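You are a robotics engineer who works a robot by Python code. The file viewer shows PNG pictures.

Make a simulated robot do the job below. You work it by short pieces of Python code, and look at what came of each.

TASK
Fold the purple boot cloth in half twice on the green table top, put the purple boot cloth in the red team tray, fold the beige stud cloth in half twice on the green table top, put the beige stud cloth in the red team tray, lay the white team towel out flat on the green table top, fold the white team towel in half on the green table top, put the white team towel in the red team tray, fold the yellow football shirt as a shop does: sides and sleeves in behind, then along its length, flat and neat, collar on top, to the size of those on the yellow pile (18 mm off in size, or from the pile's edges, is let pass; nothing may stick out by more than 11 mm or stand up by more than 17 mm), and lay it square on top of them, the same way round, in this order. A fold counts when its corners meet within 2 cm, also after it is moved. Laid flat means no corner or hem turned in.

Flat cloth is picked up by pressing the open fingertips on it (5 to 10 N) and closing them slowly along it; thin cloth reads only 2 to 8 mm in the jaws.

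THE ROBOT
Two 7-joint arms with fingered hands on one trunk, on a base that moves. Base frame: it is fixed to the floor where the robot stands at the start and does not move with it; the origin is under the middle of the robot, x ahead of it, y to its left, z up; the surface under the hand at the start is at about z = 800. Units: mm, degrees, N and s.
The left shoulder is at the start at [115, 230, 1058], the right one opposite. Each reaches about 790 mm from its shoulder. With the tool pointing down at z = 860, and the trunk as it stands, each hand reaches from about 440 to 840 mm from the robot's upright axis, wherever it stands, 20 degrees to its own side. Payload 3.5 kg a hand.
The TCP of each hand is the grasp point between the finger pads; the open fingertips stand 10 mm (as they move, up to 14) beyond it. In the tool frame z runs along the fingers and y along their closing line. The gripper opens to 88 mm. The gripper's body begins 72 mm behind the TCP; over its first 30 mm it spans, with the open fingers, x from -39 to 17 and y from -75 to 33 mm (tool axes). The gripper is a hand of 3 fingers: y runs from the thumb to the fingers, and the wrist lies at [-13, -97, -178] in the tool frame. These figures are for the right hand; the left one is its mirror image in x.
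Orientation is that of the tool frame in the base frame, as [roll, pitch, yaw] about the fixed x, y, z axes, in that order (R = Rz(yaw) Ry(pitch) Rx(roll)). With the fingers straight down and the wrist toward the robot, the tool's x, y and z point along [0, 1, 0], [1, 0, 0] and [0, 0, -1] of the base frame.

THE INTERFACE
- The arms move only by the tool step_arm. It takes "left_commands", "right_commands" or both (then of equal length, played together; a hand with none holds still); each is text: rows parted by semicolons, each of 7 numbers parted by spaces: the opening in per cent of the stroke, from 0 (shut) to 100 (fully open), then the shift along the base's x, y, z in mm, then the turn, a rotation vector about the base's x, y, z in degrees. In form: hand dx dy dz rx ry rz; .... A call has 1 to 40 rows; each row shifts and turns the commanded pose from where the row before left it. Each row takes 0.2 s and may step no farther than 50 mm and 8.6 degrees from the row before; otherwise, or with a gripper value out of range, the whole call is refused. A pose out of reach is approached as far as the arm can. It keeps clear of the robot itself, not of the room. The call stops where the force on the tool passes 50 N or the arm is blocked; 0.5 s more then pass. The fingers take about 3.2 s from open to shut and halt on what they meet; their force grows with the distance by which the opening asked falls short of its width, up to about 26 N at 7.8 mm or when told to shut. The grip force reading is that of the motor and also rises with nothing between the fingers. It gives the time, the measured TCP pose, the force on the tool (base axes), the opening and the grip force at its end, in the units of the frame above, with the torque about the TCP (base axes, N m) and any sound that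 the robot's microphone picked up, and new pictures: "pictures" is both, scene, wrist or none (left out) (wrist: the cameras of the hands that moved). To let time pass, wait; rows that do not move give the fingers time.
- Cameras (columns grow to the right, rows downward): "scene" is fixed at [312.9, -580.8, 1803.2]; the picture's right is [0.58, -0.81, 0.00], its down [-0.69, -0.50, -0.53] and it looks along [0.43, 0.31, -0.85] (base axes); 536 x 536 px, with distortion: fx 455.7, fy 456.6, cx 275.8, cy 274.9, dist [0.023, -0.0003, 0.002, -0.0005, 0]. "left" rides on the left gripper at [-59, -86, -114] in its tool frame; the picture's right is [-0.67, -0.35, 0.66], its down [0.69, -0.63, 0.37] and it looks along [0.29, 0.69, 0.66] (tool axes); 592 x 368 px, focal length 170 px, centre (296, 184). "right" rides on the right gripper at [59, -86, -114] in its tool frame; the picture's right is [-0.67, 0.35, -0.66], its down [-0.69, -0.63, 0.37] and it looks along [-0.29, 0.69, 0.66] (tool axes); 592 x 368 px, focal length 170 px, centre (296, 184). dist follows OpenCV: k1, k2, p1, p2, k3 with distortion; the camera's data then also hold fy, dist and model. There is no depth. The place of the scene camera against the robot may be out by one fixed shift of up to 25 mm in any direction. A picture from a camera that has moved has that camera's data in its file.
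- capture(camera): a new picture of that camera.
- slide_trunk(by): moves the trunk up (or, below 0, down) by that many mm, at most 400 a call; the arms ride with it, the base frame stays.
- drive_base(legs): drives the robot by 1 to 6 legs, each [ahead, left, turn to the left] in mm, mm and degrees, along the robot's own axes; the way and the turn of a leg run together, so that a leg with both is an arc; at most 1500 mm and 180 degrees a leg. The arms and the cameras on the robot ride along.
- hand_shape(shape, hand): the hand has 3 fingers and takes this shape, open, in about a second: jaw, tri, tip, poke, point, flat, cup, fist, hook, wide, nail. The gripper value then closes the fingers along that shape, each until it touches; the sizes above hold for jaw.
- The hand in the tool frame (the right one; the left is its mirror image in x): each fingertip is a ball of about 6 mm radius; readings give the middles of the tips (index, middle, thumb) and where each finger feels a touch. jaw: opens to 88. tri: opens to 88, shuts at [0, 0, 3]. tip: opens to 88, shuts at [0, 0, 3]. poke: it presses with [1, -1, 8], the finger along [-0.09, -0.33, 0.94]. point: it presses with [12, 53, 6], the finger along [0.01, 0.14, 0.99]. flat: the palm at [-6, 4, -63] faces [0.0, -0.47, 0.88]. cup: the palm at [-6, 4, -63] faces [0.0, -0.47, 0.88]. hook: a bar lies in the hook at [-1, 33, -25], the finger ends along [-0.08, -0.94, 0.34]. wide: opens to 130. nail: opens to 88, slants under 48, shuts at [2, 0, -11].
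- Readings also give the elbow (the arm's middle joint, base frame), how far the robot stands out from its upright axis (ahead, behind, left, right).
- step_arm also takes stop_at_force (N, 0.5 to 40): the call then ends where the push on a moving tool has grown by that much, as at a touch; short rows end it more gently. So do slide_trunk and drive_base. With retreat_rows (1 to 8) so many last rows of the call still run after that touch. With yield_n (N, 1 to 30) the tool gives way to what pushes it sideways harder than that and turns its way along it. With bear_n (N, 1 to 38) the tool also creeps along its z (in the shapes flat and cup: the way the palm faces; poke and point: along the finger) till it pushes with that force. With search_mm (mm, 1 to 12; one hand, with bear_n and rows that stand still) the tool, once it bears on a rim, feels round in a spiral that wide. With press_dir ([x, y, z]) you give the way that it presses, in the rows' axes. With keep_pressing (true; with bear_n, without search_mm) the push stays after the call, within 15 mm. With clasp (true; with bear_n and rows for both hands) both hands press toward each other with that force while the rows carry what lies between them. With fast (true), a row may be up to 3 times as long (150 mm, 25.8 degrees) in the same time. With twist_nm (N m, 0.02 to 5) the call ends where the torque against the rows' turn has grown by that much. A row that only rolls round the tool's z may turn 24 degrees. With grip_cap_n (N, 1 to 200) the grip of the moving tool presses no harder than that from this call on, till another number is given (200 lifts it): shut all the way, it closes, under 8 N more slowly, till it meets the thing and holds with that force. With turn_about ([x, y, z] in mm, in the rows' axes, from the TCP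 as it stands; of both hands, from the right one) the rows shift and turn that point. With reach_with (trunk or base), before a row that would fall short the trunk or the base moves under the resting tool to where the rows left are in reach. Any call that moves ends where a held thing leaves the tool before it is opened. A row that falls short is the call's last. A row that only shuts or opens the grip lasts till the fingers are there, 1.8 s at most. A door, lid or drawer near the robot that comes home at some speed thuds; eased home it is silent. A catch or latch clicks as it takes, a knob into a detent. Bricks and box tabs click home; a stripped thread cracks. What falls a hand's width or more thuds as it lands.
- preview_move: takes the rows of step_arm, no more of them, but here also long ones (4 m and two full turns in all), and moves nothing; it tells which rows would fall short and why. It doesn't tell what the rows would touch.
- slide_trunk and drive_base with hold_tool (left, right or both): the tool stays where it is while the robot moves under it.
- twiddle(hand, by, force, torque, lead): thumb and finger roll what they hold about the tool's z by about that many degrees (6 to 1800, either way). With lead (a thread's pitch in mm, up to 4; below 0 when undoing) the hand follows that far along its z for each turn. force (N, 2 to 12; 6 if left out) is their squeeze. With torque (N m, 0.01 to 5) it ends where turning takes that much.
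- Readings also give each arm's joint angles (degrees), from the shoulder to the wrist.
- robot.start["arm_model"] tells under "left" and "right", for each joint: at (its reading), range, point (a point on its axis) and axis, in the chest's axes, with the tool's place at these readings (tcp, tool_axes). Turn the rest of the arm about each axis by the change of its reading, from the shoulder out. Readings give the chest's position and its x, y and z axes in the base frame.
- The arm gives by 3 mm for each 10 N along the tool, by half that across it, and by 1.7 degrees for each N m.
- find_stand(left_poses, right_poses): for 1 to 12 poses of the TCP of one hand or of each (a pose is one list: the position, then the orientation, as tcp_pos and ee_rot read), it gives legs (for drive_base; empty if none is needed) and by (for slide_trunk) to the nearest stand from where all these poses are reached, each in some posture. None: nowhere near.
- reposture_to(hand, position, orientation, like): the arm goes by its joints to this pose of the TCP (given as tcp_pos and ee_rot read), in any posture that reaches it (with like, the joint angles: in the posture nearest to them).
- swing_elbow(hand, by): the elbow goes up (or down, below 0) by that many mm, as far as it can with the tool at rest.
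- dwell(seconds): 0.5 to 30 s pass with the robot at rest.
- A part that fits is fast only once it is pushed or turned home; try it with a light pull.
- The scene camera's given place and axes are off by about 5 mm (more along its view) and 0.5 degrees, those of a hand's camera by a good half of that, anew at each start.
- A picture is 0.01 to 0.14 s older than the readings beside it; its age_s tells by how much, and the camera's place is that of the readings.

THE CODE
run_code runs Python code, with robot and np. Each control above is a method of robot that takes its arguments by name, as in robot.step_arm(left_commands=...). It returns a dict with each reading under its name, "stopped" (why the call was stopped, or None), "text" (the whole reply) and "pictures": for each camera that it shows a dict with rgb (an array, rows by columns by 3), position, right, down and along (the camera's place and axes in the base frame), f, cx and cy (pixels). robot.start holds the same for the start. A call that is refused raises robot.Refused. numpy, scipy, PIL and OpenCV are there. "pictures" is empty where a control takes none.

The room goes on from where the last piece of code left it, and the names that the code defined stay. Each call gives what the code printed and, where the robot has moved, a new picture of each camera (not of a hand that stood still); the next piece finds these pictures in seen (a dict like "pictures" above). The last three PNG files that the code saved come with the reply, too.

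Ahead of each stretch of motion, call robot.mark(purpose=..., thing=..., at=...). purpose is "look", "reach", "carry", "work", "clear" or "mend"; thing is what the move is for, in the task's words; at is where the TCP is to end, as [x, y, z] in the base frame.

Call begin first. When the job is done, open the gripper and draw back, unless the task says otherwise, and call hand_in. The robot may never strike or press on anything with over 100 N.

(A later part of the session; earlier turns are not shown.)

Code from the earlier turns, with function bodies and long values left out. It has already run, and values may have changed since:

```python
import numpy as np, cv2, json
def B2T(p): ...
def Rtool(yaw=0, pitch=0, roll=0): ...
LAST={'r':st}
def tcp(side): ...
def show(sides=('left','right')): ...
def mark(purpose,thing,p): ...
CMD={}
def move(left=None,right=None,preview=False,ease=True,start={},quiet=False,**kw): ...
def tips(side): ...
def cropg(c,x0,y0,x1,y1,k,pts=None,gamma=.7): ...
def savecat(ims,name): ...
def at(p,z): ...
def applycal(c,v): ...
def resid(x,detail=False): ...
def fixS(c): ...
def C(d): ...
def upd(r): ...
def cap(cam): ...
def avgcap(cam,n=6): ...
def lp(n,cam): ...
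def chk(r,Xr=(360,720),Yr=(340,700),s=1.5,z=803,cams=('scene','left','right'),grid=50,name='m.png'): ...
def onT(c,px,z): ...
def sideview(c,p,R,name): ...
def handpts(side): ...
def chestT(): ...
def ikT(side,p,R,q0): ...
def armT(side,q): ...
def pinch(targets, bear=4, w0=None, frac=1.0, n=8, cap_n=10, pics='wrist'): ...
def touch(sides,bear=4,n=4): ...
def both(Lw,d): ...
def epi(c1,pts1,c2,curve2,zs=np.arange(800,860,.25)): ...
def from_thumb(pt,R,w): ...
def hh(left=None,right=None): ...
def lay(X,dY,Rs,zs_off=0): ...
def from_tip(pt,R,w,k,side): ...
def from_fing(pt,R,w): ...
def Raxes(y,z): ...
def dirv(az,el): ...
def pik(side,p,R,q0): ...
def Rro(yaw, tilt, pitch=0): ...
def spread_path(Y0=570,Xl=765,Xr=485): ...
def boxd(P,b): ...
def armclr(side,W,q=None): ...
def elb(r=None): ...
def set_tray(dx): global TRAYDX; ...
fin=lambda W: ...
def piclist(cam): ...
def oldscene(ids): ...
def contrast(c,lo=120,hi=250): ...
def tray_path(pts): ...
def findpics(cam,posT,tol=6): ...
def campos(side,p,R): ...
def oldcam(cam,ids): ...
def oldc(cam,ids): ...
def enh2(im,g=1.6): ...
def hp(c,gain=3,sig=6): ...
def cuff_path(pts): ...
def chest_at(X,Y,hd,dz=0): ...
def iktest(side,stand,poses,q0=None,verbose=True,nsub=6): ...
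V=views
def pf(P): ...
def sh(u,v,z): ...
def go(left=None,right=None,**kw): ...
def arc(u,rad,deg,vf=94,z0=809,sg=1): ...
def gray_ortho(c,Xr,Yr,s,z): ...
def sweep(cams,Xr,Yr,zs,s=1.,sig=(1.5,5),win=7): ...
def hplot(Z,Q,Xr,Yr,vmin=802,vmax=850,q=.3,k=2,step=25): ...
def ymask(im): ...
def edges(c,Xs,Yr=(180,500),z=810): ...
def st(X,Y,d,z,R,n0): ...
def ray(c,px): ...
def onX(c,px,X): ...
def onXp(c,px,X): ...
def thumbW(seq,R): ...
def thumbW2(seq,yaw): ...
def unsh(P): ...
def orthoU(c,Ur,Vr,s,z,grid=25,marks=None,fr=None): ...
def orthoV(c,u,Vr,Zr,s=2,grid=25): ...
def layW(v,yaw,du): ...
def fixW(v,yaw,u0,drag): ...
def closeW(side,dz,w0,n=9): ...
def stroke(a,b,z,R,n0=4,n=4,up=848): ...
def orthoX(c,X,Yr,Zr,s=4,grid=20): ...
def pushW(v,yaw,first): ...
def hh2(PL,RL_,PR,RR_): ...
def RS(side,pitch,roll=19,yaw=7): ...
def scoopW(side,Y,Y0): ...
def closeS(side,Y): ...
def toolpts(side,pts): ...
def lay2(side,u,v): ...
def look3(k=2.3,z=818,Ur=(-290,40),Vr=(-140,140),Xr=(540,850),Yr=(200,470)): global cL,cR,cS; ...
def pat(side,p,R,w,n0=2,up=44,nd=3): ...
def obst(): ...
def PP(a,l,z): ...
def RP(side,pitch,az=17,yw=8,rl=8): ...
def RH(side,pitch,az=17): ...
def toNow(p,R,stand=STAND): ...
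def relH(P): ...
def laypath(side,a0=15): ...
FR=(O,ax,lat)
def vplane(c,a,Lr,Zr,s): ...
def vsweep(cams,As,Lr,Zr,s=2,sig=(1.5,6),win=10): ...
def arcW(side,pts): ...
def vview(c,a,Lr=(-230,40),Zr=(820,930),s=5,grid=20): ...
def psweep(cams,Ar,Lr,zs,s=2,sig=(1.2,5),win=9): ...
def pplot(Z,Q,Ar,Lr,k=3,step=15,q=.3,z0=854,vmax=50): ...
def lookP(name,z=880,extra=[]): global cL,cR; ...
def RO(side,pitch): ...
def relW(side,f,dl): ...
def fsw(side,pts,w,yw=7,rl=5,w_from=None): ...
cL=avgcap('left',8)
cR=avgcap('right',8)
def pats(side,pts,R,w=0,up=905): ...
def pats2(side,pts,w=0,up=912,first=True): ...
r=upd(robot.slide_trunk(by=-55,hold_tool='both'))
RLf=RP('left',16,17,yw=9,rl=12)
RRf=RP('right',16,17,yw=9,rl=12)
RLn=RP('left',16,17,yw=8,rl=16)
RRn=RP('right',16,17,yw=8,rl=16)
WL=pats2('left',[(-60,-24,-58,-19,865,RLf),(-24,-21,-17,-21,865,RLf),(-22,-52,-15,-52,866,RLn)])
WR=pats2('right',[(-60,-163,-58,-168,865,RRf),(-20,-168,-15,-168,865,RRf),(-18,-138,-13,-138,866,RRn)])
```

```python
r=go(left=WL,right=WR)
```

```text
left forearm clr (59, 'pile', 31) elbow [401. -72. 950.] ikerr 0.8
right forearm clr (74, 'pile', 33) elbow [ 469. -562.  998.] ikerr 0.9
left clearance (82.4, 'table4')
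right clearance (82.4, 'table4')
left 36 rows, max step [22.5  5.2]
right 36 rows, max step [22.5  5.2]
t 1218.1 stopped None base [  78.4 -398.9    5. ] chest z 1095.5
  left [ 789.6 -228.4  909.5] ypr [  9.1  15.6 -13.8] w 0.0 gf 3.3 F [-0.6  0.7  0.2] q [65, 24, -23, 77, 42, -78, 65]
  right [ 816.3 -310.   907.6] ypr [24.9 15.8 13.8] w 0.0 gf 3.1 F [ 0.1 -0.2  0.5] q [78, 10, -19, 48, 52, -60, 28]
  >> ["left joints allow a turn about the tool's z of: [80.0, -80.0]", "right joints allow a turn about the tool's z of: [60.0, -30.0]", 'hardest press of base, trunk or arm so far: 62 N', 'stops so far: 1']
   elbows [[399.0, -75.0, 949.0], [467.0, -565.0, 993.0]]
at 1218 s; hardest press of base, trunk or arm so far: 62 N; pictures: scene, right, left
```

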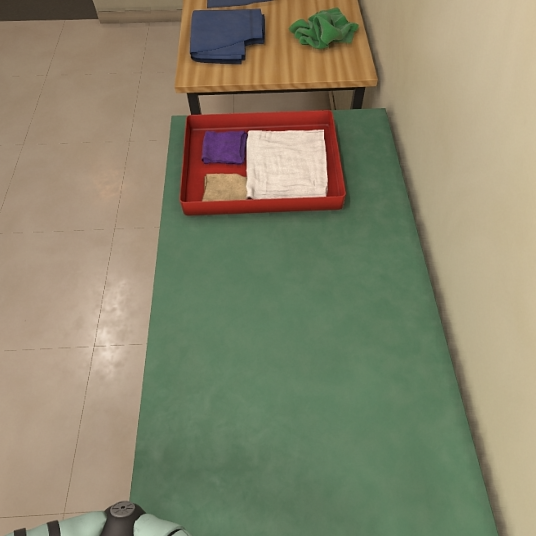

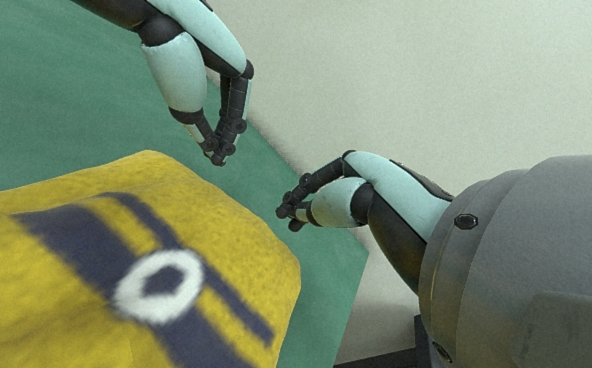

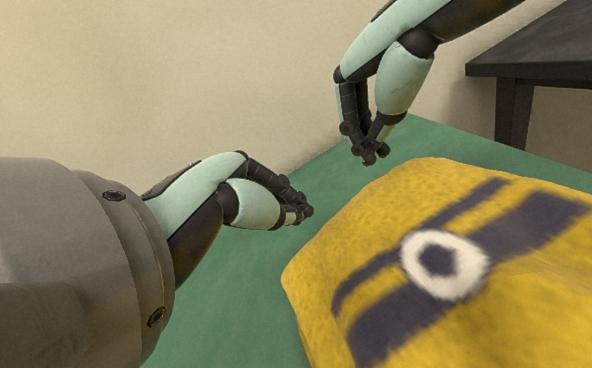

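```python
Z,Q=lookP('p3',872)
for s in ('left','right'): print(s,LAST['r'][s+'_fingertips'])
```

```text
left [[-6.9, 0.1, 2.7], [10.4, 3.5, 5.2], [0.9, 4.1, 2.5]]
right [[5.2, -1.5, -0.4], [-9.2, -3.3, -1.5], [-1.7, 7.9, -0.8]]
at 1219 s; hardest press of base, trunk or arm so far: 62 N; pictures: b2.png, c2.png
```

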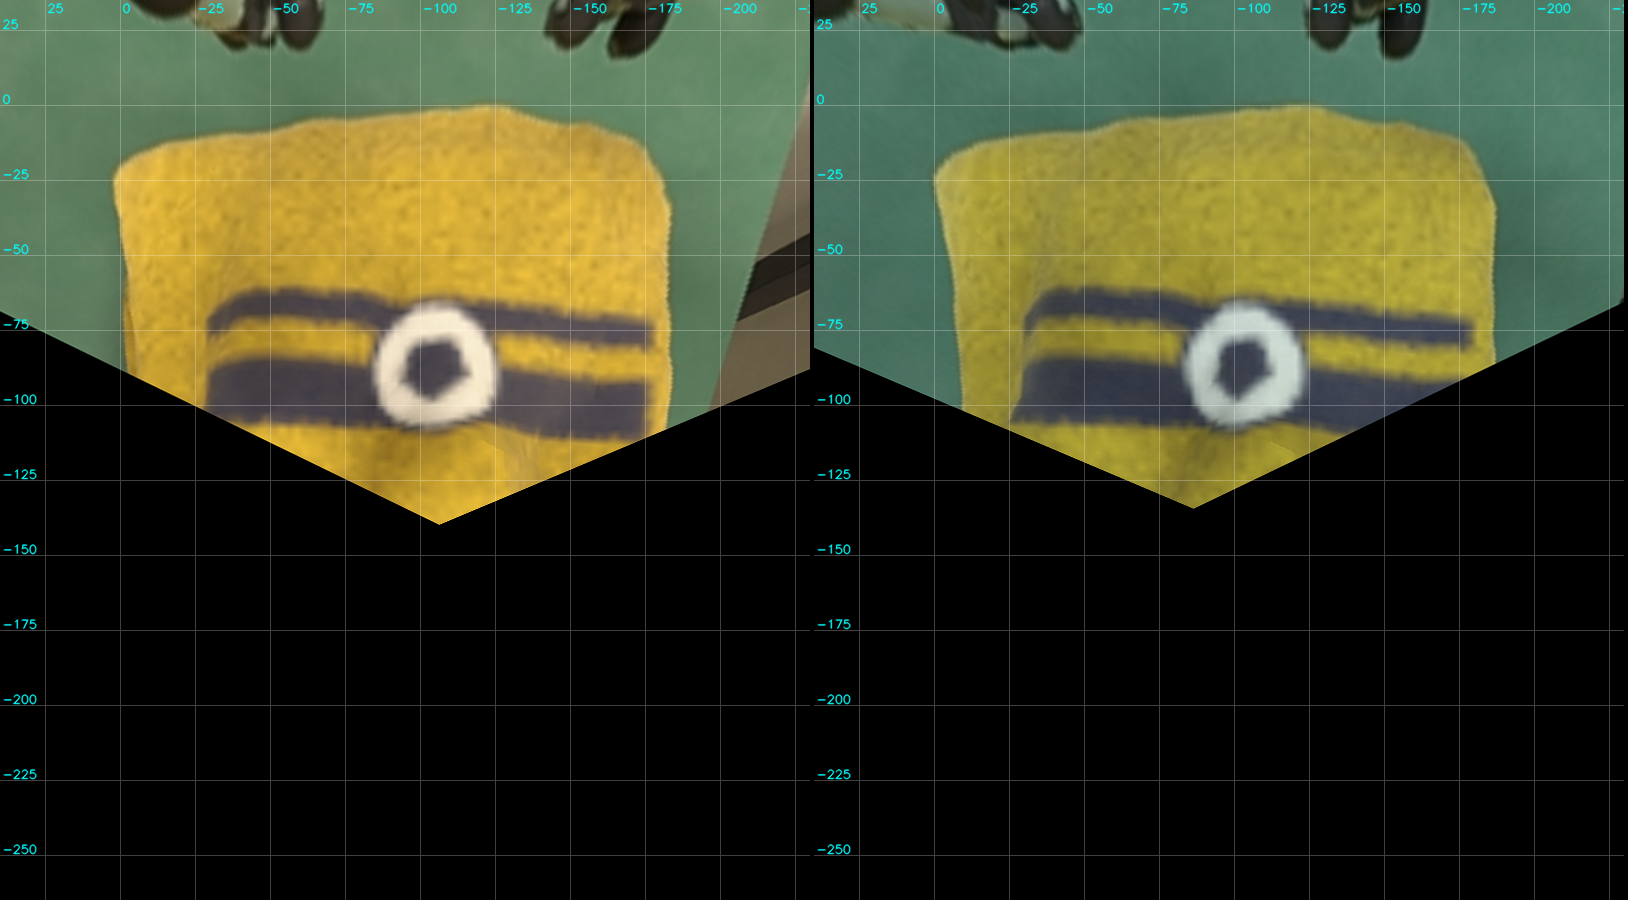

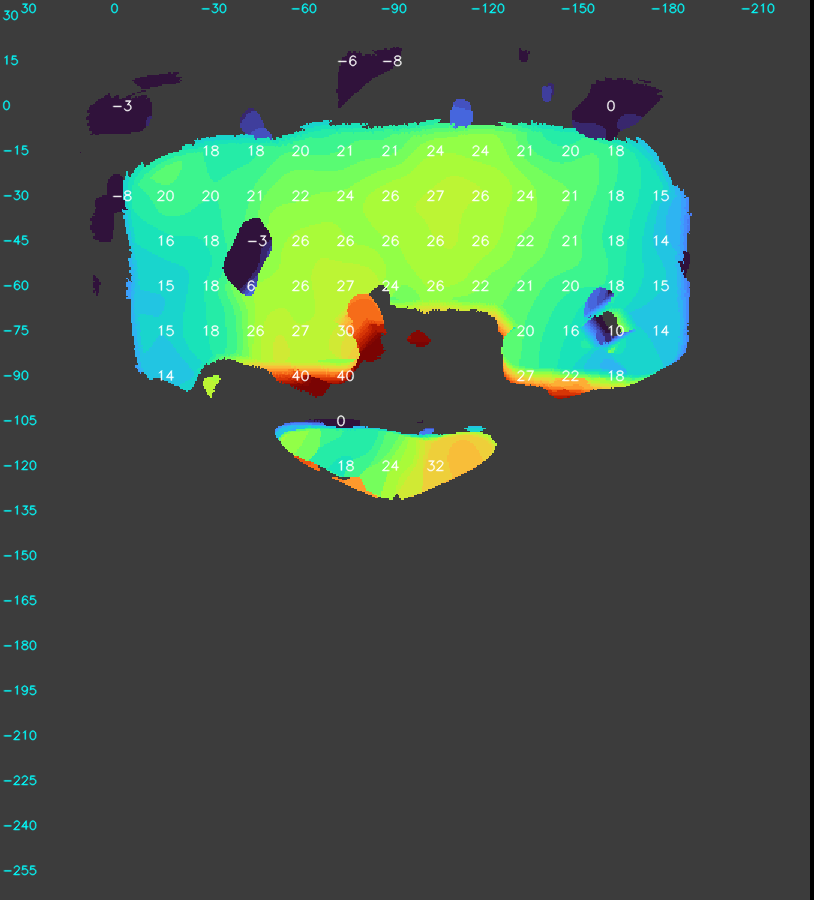

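```python
RLp=RP('left',0,17,yw=6,rl=4)
pl=tcp('left')[0]; pr=tcp('right')[0]
WR=[(2,pr+[0,0,14],None,(0,10)),(10,PP(-170,-215,935),RP('right',0,17,yw=6,rl=8),(10,40))]
WL=[(3,pl+[0,0,10],None,(0,12)),(9,PP(-52,-100,912),RLp,(12,40))]
print(hh(WL,WR))
mark('work','yellow football shirt',PP(-52,-100,867))
r=go(left=WL,right=WR)
def patP(side,a,l,z,R,w,n0=2,up=906):
    W=([(n0,PP(a,l,up),R,w)] if n0 else [])+[(3,PP(a,l,z),R,w),(3,None,None,w)]
    r=move(**{side:W},quiet=True); f=r.get(side+'_mean force'); 
    r2=move(**{side:[(2,PP(a,l,up),R,w)]},quiet=True); print(side,a,l,'F',f,r['stopped'],r2['stopped']); return r2
```

```text
hand-hand (10.4, 0)
10.4
left forearm clr (92, 'pile', 0) elbow [ 433. -144.  991.] ikerr 0.5
right forearm clr (85, 'table', 10) elbow [ 444. -657.  937.] ikerr 1.0
left clearance (125.8, 'table5')
right clearance (130.8, 'table4')
left 12 rows, max step [10.1  2.1]
right 12 rows, max step [25.9  1.7]
t 1222.5 stopped None base [  78.4 -398.9    5. ] chest z 1095.8
  left [ 766.5 -285.2  912.3] ypr [10.7  0.1 -3.8] w 39.8 gf 0.2 F [1.  1.1 1.1] q [77, 14, -24, 64, 50, -103, 75]
  right [ 687.9 -429.8  935.4] ypr [23.2  0.1  7.9] w 39.0 gf 0.0 F [ 0.3 -0.1  2.1] q [63, 24, -16, 95, 75, -115, 63]
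  >> ["left joints allow a turn about the tool's z of: [70.0, -50.0]", "right joints allow a turn about the tool's z of: [50.0, -110.0]", 'hardest press of base, trunk or arm so far: 62 N', 'stops so far: 1']
   elbows [[431.0, -141.0, 991.0], [444.0, -664.0, 942.0]]
at 1223 s; hardest press of base, trunk or arm so far: 62 N; pictures: scene, right, left
```

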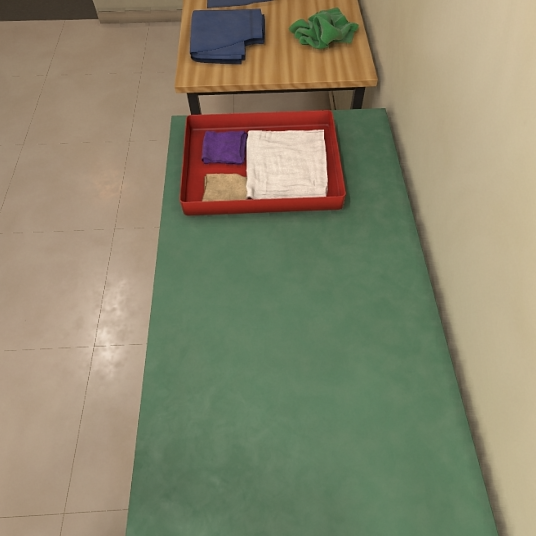

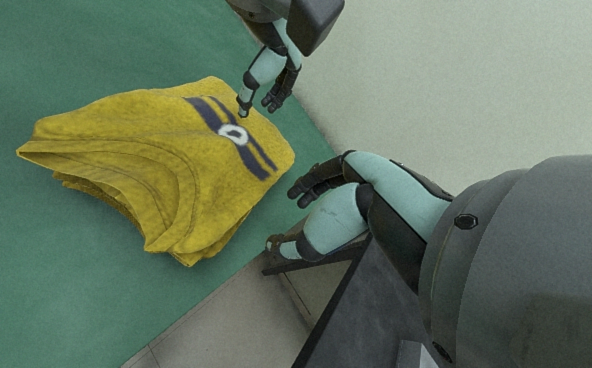

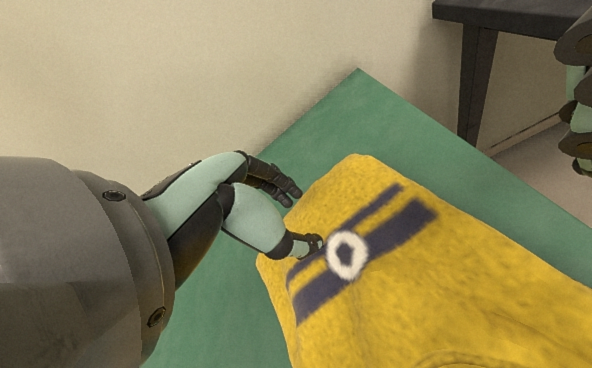

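```python
pr,Rr=tcp('right')
spots=[(-52,-100),(-100,-108),(-112,-92),(-62,-62)]
cl=[min(hh2(PP(a,l,z),RLp,pr,Rr) for z in (866,886,906)) for a,l in spots]; print(cl)
if min(cl)>6:
    for i,(a,l) in enumerate(spots):
        if i==2: continue
        patP('left',a,l,866,RLp,40,n0=0 if i==0 else 3)
show()
```

```text
[np.float64(43.2), np.float64(35.7), np.float64(34.2), np.float64(81.0)]
  >> ["left joints allow a turn about the tool's z of: [70.0, -40.0]", 'hardest press of base, trunk or arm so far: 62 N', 'stops so far: 1']
  >> ["left joints allow a turn about the tool's z of: [70.0, -50.0]", 'hardest press of base, trunk or arm so far: 62 N', 'stops so far: 1']
left -52 -100 F [-0.15, -0.69, 4.73] None None
  >> ["left joints allow a turn about the tool's z of: [100.0, -60.0]", 'hardest press of base, trunk or arm so far: 62 N', 'stops so far: 1']
  >> ["left joints allow a turn about the tool's z of: [100.0, -70.0]", 'hardest press of base, trunk or arm so far: 62 N', 'stops so far: 1']
left -100 -108 F [-0.67, -1.46, 2.96] None None
  >> ["left joints allow a turn about the tool's z of: [80.0, -60.0]", 'hardest press of base, trunk or arm so far: 62 N', 'stops so far: 1']
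  >> ["left joints allow a turn about the tool's z of: [90.0, -60.0]", 'hardest press of base, trunk or arm so far: 62 N', 'stops so far: 1']
left -62 -62 F [-0.41, -0.22, 0.97] None None
t 1231.3 stopped None base [  78.4 -398.9    5. ] chest z 1095.3
  left [ 746.6 -251.3  905.5] ypr [10.9 -0.2 -3.7] w 39.8 gf 0.1 F [ 0.7 -0.1 -0.4] q [71, 18, -22, 74, 53, -108, 76]
  right [ 687.3 -429.9  935.6] ypr [23.3  0.1  7.9] w 39.0 gf 0.1 F [ 0.5 -0.4  1.4] q [63, 24, -16, 95, 76, -115, 64]
at 1231 s; hardest press of base, trunk or arm so far: 62 N; pictures: scene, left
```

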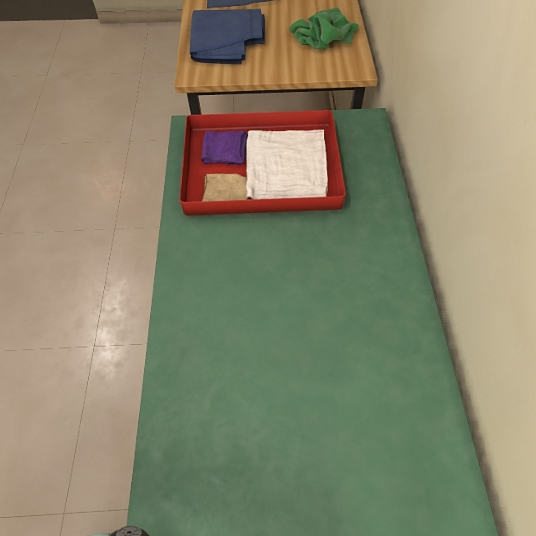

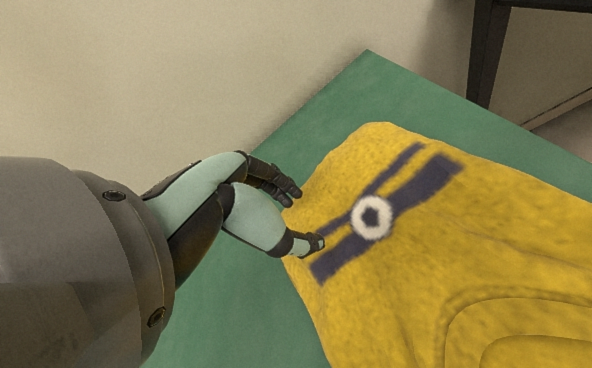

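```python
cL0=avgcap('left',8)
mark('clear','yellow football shirt',PP(-170,25,935))
r=go(left=[(2,tcp('left')[0]+[0,0,12],None,40),(9,PP(-170,25,935),RP('left',0,17,yw=6,rl=8),40)])
```

```text
left forearm clr (48, 'table', 10) elbow [360. -66. 897.] ikerr 0.7
left clearance (124.4, 'table5')
left 11 rows, max step [23.1  0.5]
t 1234.5 stopped None base [  78.4 -398.9    5. ] chest z 1095.4
  left [ 618.  -200.5  935.1] ypr [10.8  0.4 -7.8] w 39.4 gf 0.1 F [1.6 0.1 0.2] q [53, 23, -10, 114, 76, -142, 97]
  >> ["left joints allow a turn about the tool's z of: [140.0, -10.0]", 'hardest press of base, trunk or arm so far: 62 N', 'stops so far: 1']
   elbows [[359.0, -62.0, 900.0], [445.0, -665.0, 941.0]]
at 1235 s; hardest press of base, trunk or arm so far: 62 N; pictures: scene, left
```

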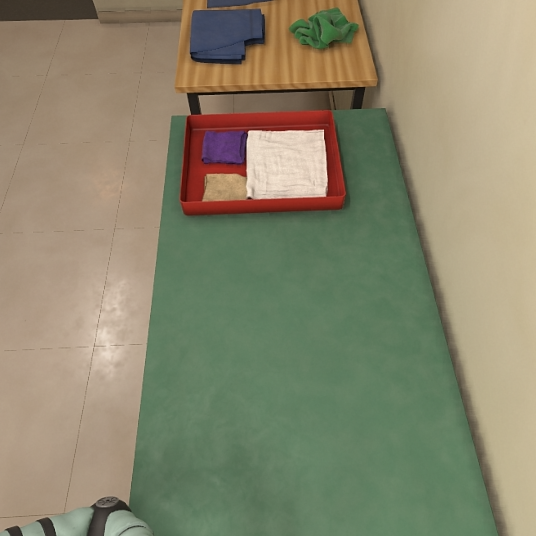

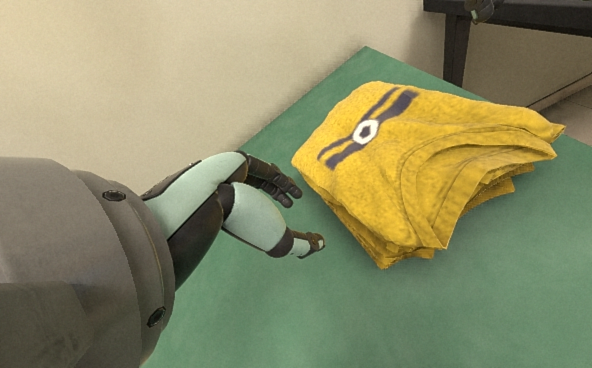

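```python
Z,Q=lookP('m1',870,extra=[cL0])
for c in (cL,cR): print(pf(B2T(c['position'])),c['position'][2])
```

```text
(-261.5, -9.1) 1053.4984525689215
(-258.0, -184.1) 1055.6179760631858
at 1235 s; hardest press of base, trunk or arm so far: 62 N; pictures: b2.png, c2.png
```

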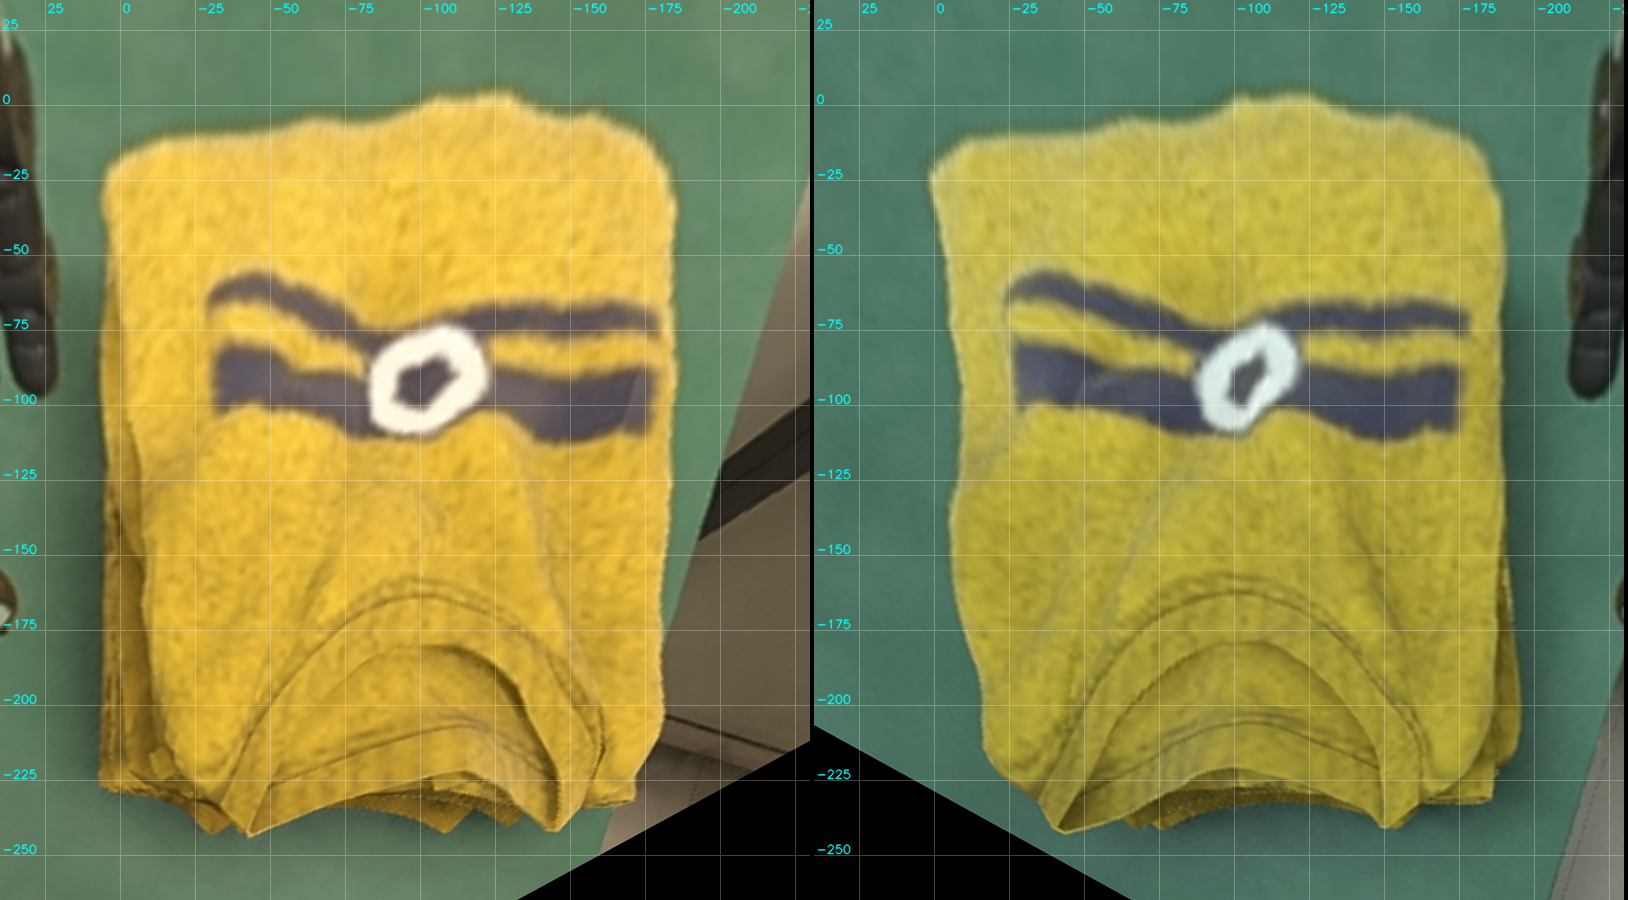

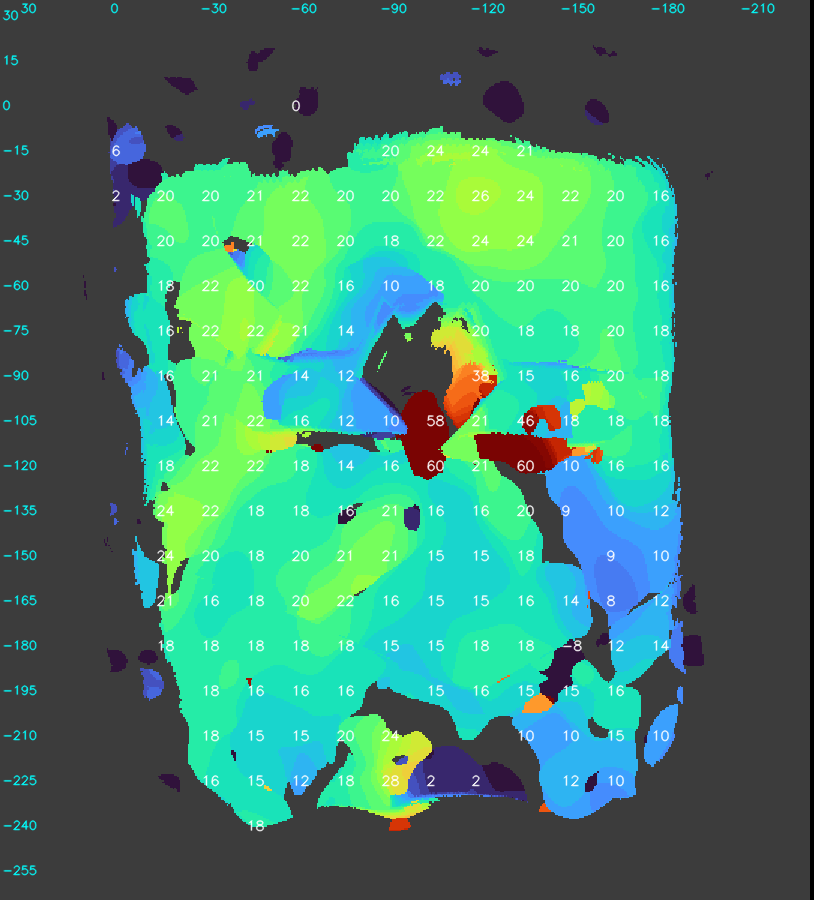

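```python
cL=avgcap('left',16); cR=avgcap('right',16)
savecat([orthoU(cL,(-255,-130),(-90,20),7,862,grid=10,fr=FR),orthoU(cR,(-255,-130),(-210,-100),7,862,grid=10,fr=FR)],'b2.png')
savecat([cropg(cL,330,190,470,280,7,gamma=.8),cropg(cR,125,195,250,280,7,gamma=.7)],'c2.png')
```

```text
at 1235 s; hardest press of base, trunk or arm so far: 62 N; pictures: b2.png, c2.png
```

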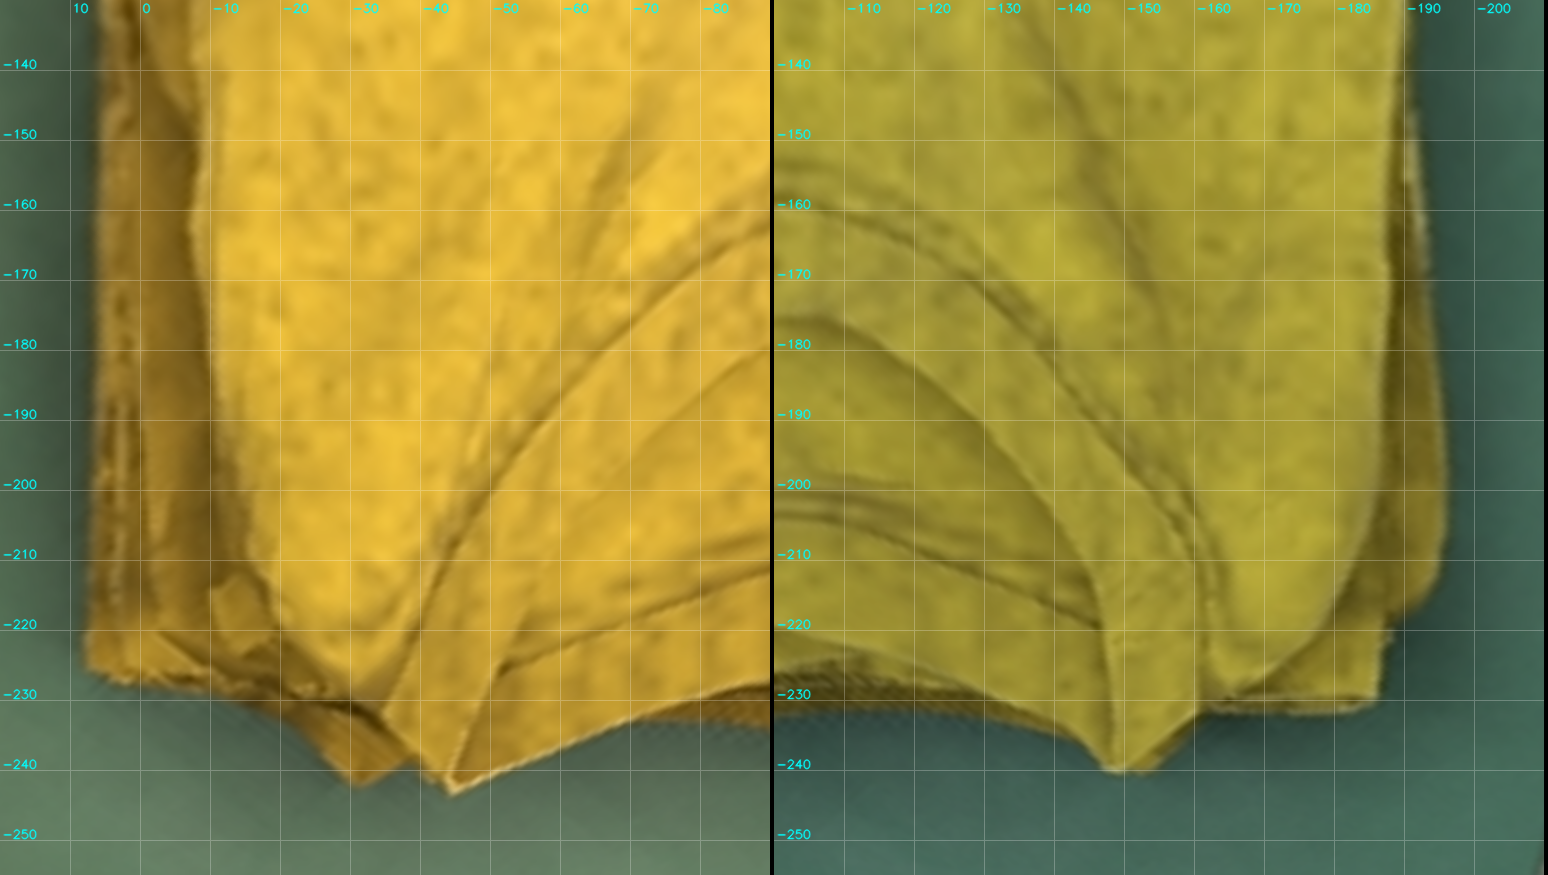

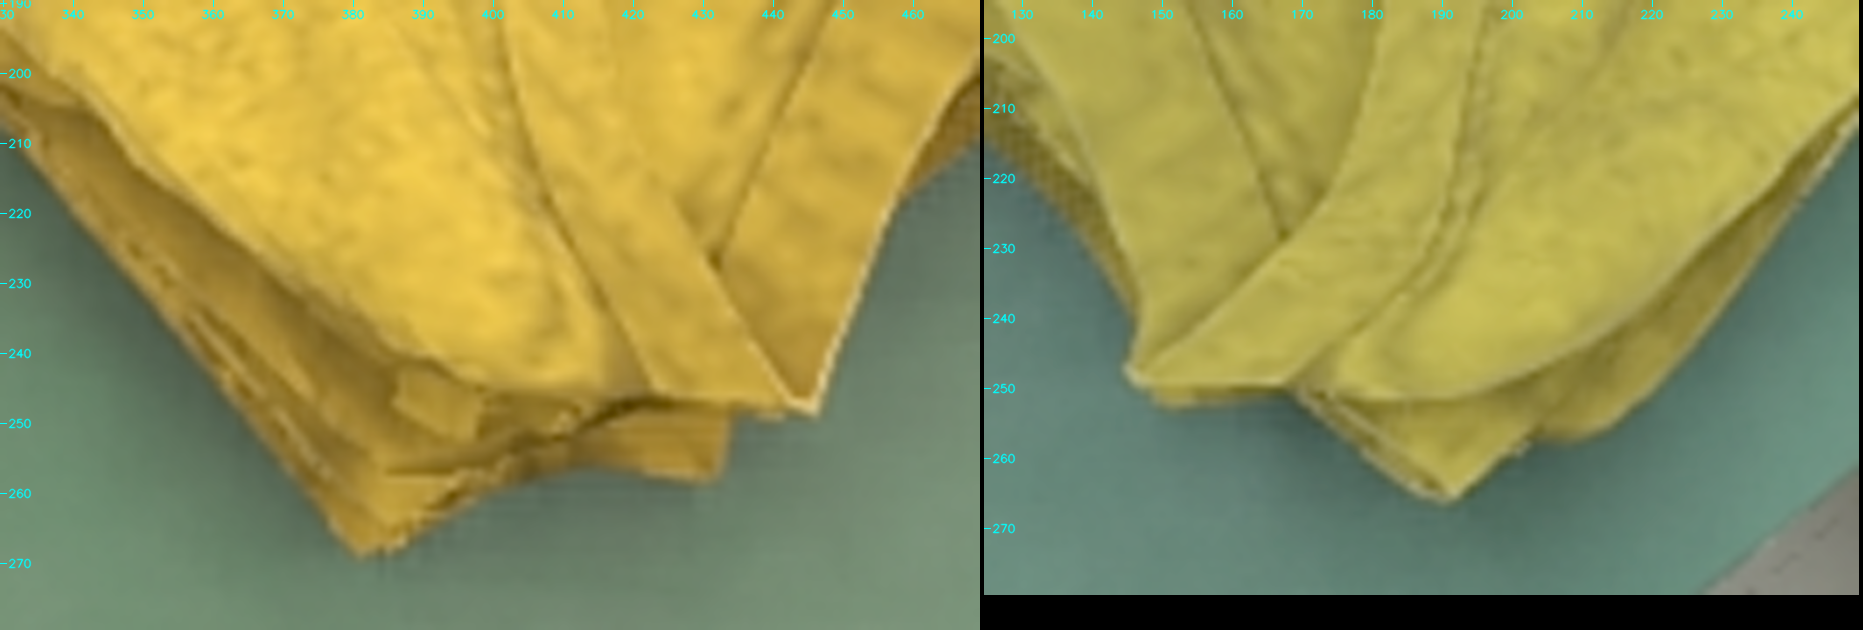

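```python
Rpush=Rtool(17+30,10,3); wp=66
Cn=np.array([-231,-186.]); dd=np.array([.86,.51])
def Fp(t,z): q=Cn+t*dd; return from_fing(PP(q[0],q[1],z),Rpush,wp)-Rpush@np.array([-2,0,0])
WR=[(9,Fp(-16,895),Rpush,(40,wp)),(4,Fp(-14,858),Rpush,wp),(6,Fp(10,857.5),Rpush,wp),(3,None,None,wp)]
print(hh(None,WR),armclr('right',WR)); print(WR[-2][1].round())
```

```text
hand-hand (128.7, 0)
128.7 ((5, 'table', 17), array([ 350., -703.,  851.]), array([ 38.,  24., -14., 115.,  71., -98.,  30.]), 0.6)
[ 600. -439.  854.]
at 1235 s; hardest press of base, trunk or arm so far: 62 N; pictures: none, as the robot has not moved
```

```python
mark('work','yellow football shirt',WR[-2][1])
r=upd(robot.slide_trunk(by=65,hold_tool='both')); CMD.clear(); show(); elb(r)
print(armclr('right',WR))
```

```text
t 1236.2 stopped None base [  78.4 -398.9    5. ] chest z 1164.1
  left [ 618.2 -200.1  934.6] ypr [10.9  0.1 -8.2] w 39.4 gf 0.0 F [ 0.3 -0.9 -0.2] q [43, 24, -17, 106, 59, -117, 82]
  right [ 687.5 -429.2  934.2] ypr [23.3 -0.   7.9] w 39.0 gf 0.0 F [ 0.7 -0.7  1.5] q [54, 21, -20, 86, 64, -98, 51]
   elbows [[309.0, -52.0, 954.0], [404.0, -663.0, 990.0]]
((82, 'table', 17), array([ 314., -712.,  919.]), array([ 32.,  24., -21., 103.,  64., -79.,  17.]), 0.7)
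at 1236 s; hardest press of base, trunk or arm so far: 62 N; pictures: scene
```

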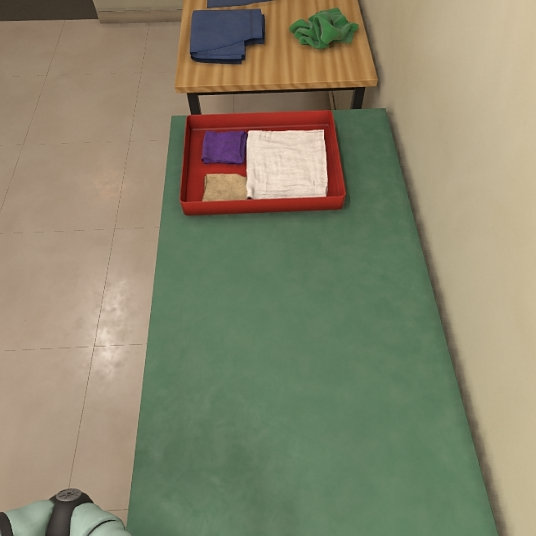

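```python
r=go(right=WR[:2])
print([(pf(t),round(t[2],1)) for t in tips('right')])
```

```text
right forearm clr (86, 'table', 12) elbow [ 299. -729.  916.] ikerr 0.7
right clearance (73.8, 'table5')
right 13 rows, max step [18.9  2.9]
t 1239.7 stopped None base [  78.4 -398.9    5. ] chest z 1164.3
  right [ 584.4 -457.1  855.2] ypr [46.8 10.   3.4] w 65.5 gf 0.1 F [ 0.4 -0.8  1.4] q [28, 27, -20, 108, 65, -80, 19]
  >> ["right joints allow a turn about the tool's z of: [80.0, -250.0]", 'hardest press of base, trunk or arm so far: 62 N', 'stops so far: 1']
   elbows [[310.0, -52.0, 955.0], [299.0, -731.0, 917.0]]
[((-246.5, -187.4), np.float64(858.0)), ((-238.5, -200.0), np.float64(858.0)), ((-310.6, -229.6), np.float64(846.4))]
at 1240 s; hardest press of base, trunk or arm so far: 62 N; pictures: scene, right
```

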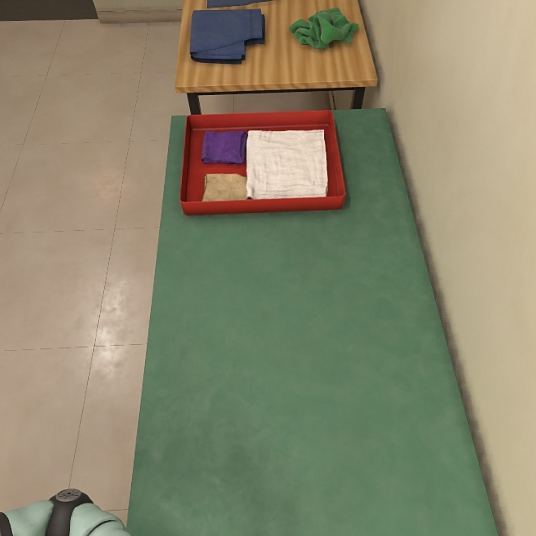

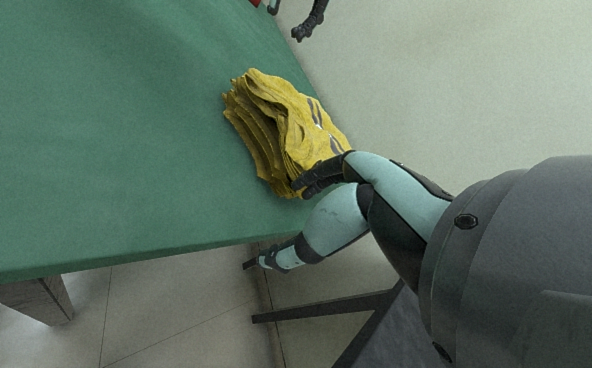

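```python
cL=avgcap('left',8); cR=avgcap('right',8)
savecat([cropg(cR,200,120,360,260,6,gamma=.7),cropg(cL,500,80,592,190,8,gamma=.8)],'c2.png')
savecat([orthoU(cR,(-260,-160),(-220,-100),7,858,grid=10,fr=FR)],'b2.png')
```

```text
at 1240 s; hardest press of base, trunk or arm so far: 62 N; pictures: c2.png, b2.png
```

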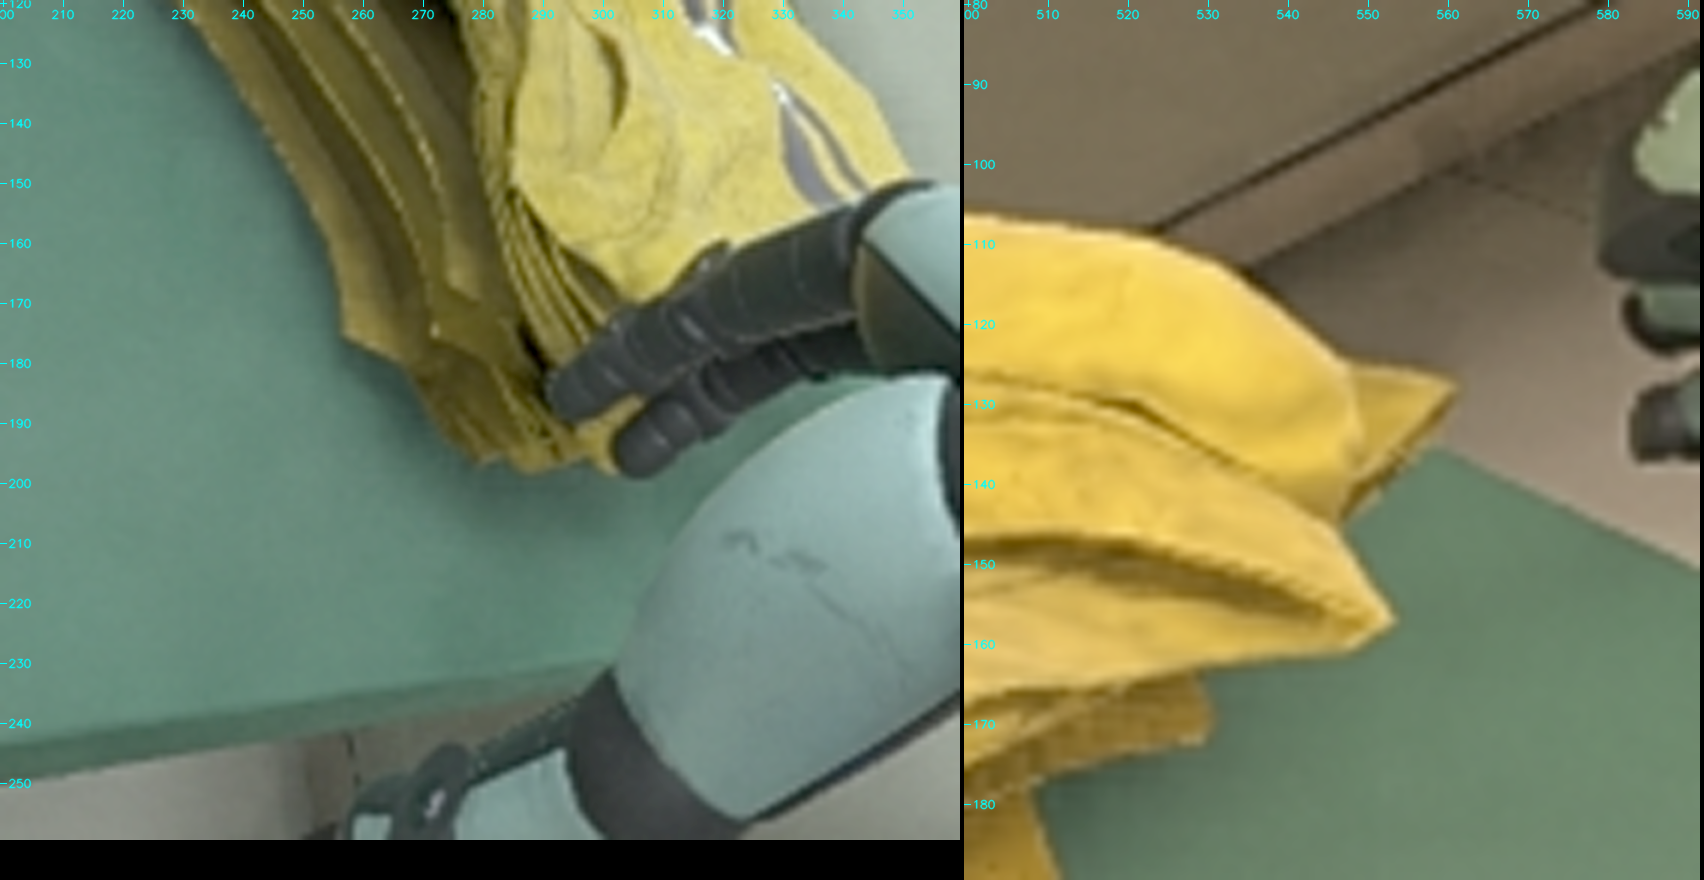

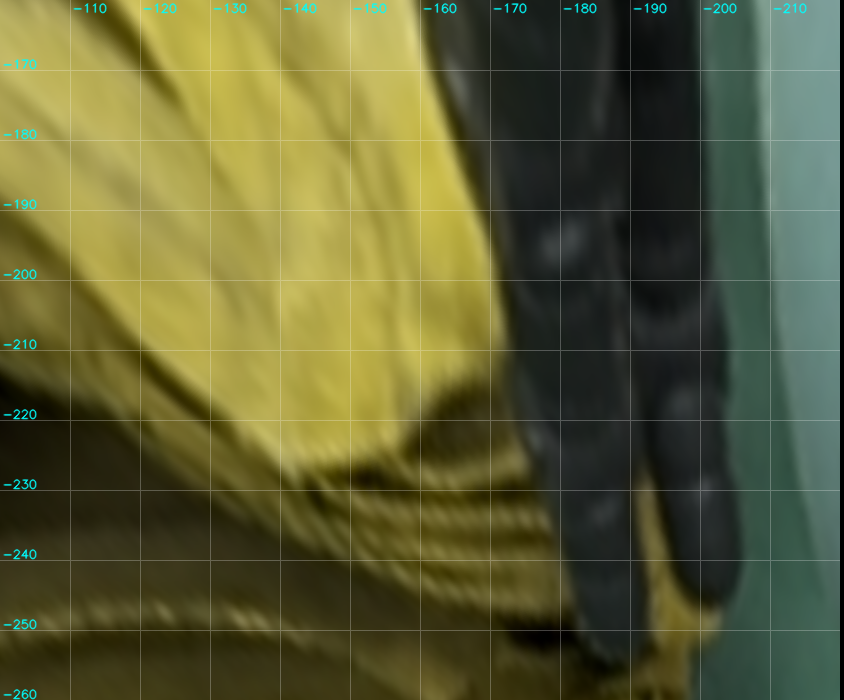

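```python
r=go(right=[(2,Fp(-8,855.5),Rpush,wp),(6,Fp(11,855.5),Rpush,wp),(3,None,None,wp)])
print([(pf(t),round(t[2],1)) for t in tips('right')],r['right_mean force'])
cLp=avgcap('left',6)
mark('clear','yellow football shirt',PP(-200,-215,935))
r=go(right=[(4,Fp(-6,857),Rpush,wp),(4,Fp(-6,905),Rpush,wp),(7,PP(-170,-215,935),RP('right',0,17,yw=6,rl=8),(wp,40))])
```

```text
right forearm clr (83, 'table', 10) elbow [ 314. -712.  919.] ikerr 0.1
right clearance (71.3, 'table5')
right 11 rows, max step [4.2 0.2]
t 1242.0 stopped None base [  78.4 -398.9    5. ] chest z 1164.3
  right [ 600.8 -438.4  852.6] ypr [47.2  9.9  2.8] w 65.5 gf 0.0 F [-0.2 -1.   1.3] q [32, 24, -21, 103, 64, -79, 18]
  >> ["right joints allow a turn about the tool's z of: [70.0, -250.0]", 'hardest press of base, trunk or arm so far: 62 N', 'stops so far: 1']
   elbows [[310.0, -52.0, 955.0], [315.0, -714.0, 920.0]]
[((-225.5, -174.1), np.float64(855.2)), ((-217.5, -186.7), np.float64(855.4)), ((-289.4, -216.8), np.float64(843.9))] [-0.87, -0.38, 1.29]
right forearm clr (83, 'table', 0) elbow [ 405. -662.  992.] ikerr 0.9
right clearance (72.0, 'table5')
right 15 rows, max step [22.2  3.7]
t 1245.6 stopped None base [  78.4 -398.9    5. ] chest z 1164.0
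  right [ 689.1 -428.8  934.7] ypr [23.1 -0.   7.8] w 39.8 gf 0.1 F [-0.8  0.1  1.6] q [54, 21, -20, 86, 64, -98, 51]
  >> ["right joints allow a turn about the tool's z of: [110.0, -80.0]", 'hardest press of base, trunk or arm so far: 62 N', 'stops so far: 1']
   elbows [[310.0, -52.0, 954.0], [406.0, -663.0, 992.0]]
at 1246 s; hardest press of base, trunk or arm so far: 62 N; pictures: scene, right
```

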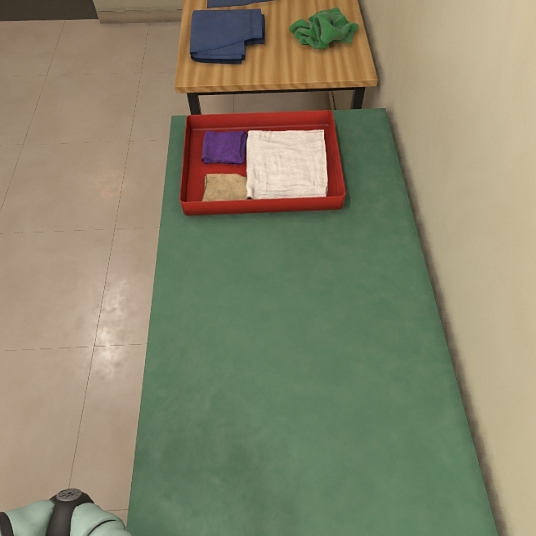

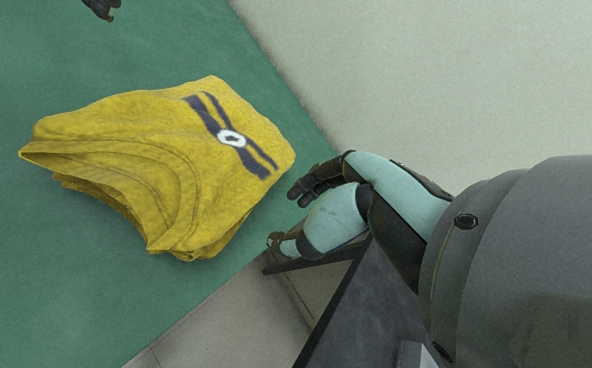

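```python
Z,Q=lookP('m2',870)
savecat([orthoU(V['m1'][1],(-255,-130),(-210,-100),6,862,grid=10,fr=FR),orthoU(cR,(-255,-130),(-210,-100),6,862,grid=10,fr=FR)],'a.png')
```

```text
at 1246 s; hardest press of base, trunk or arm so far: 62 N; pictures: b2.png, c2.png, a.png
```

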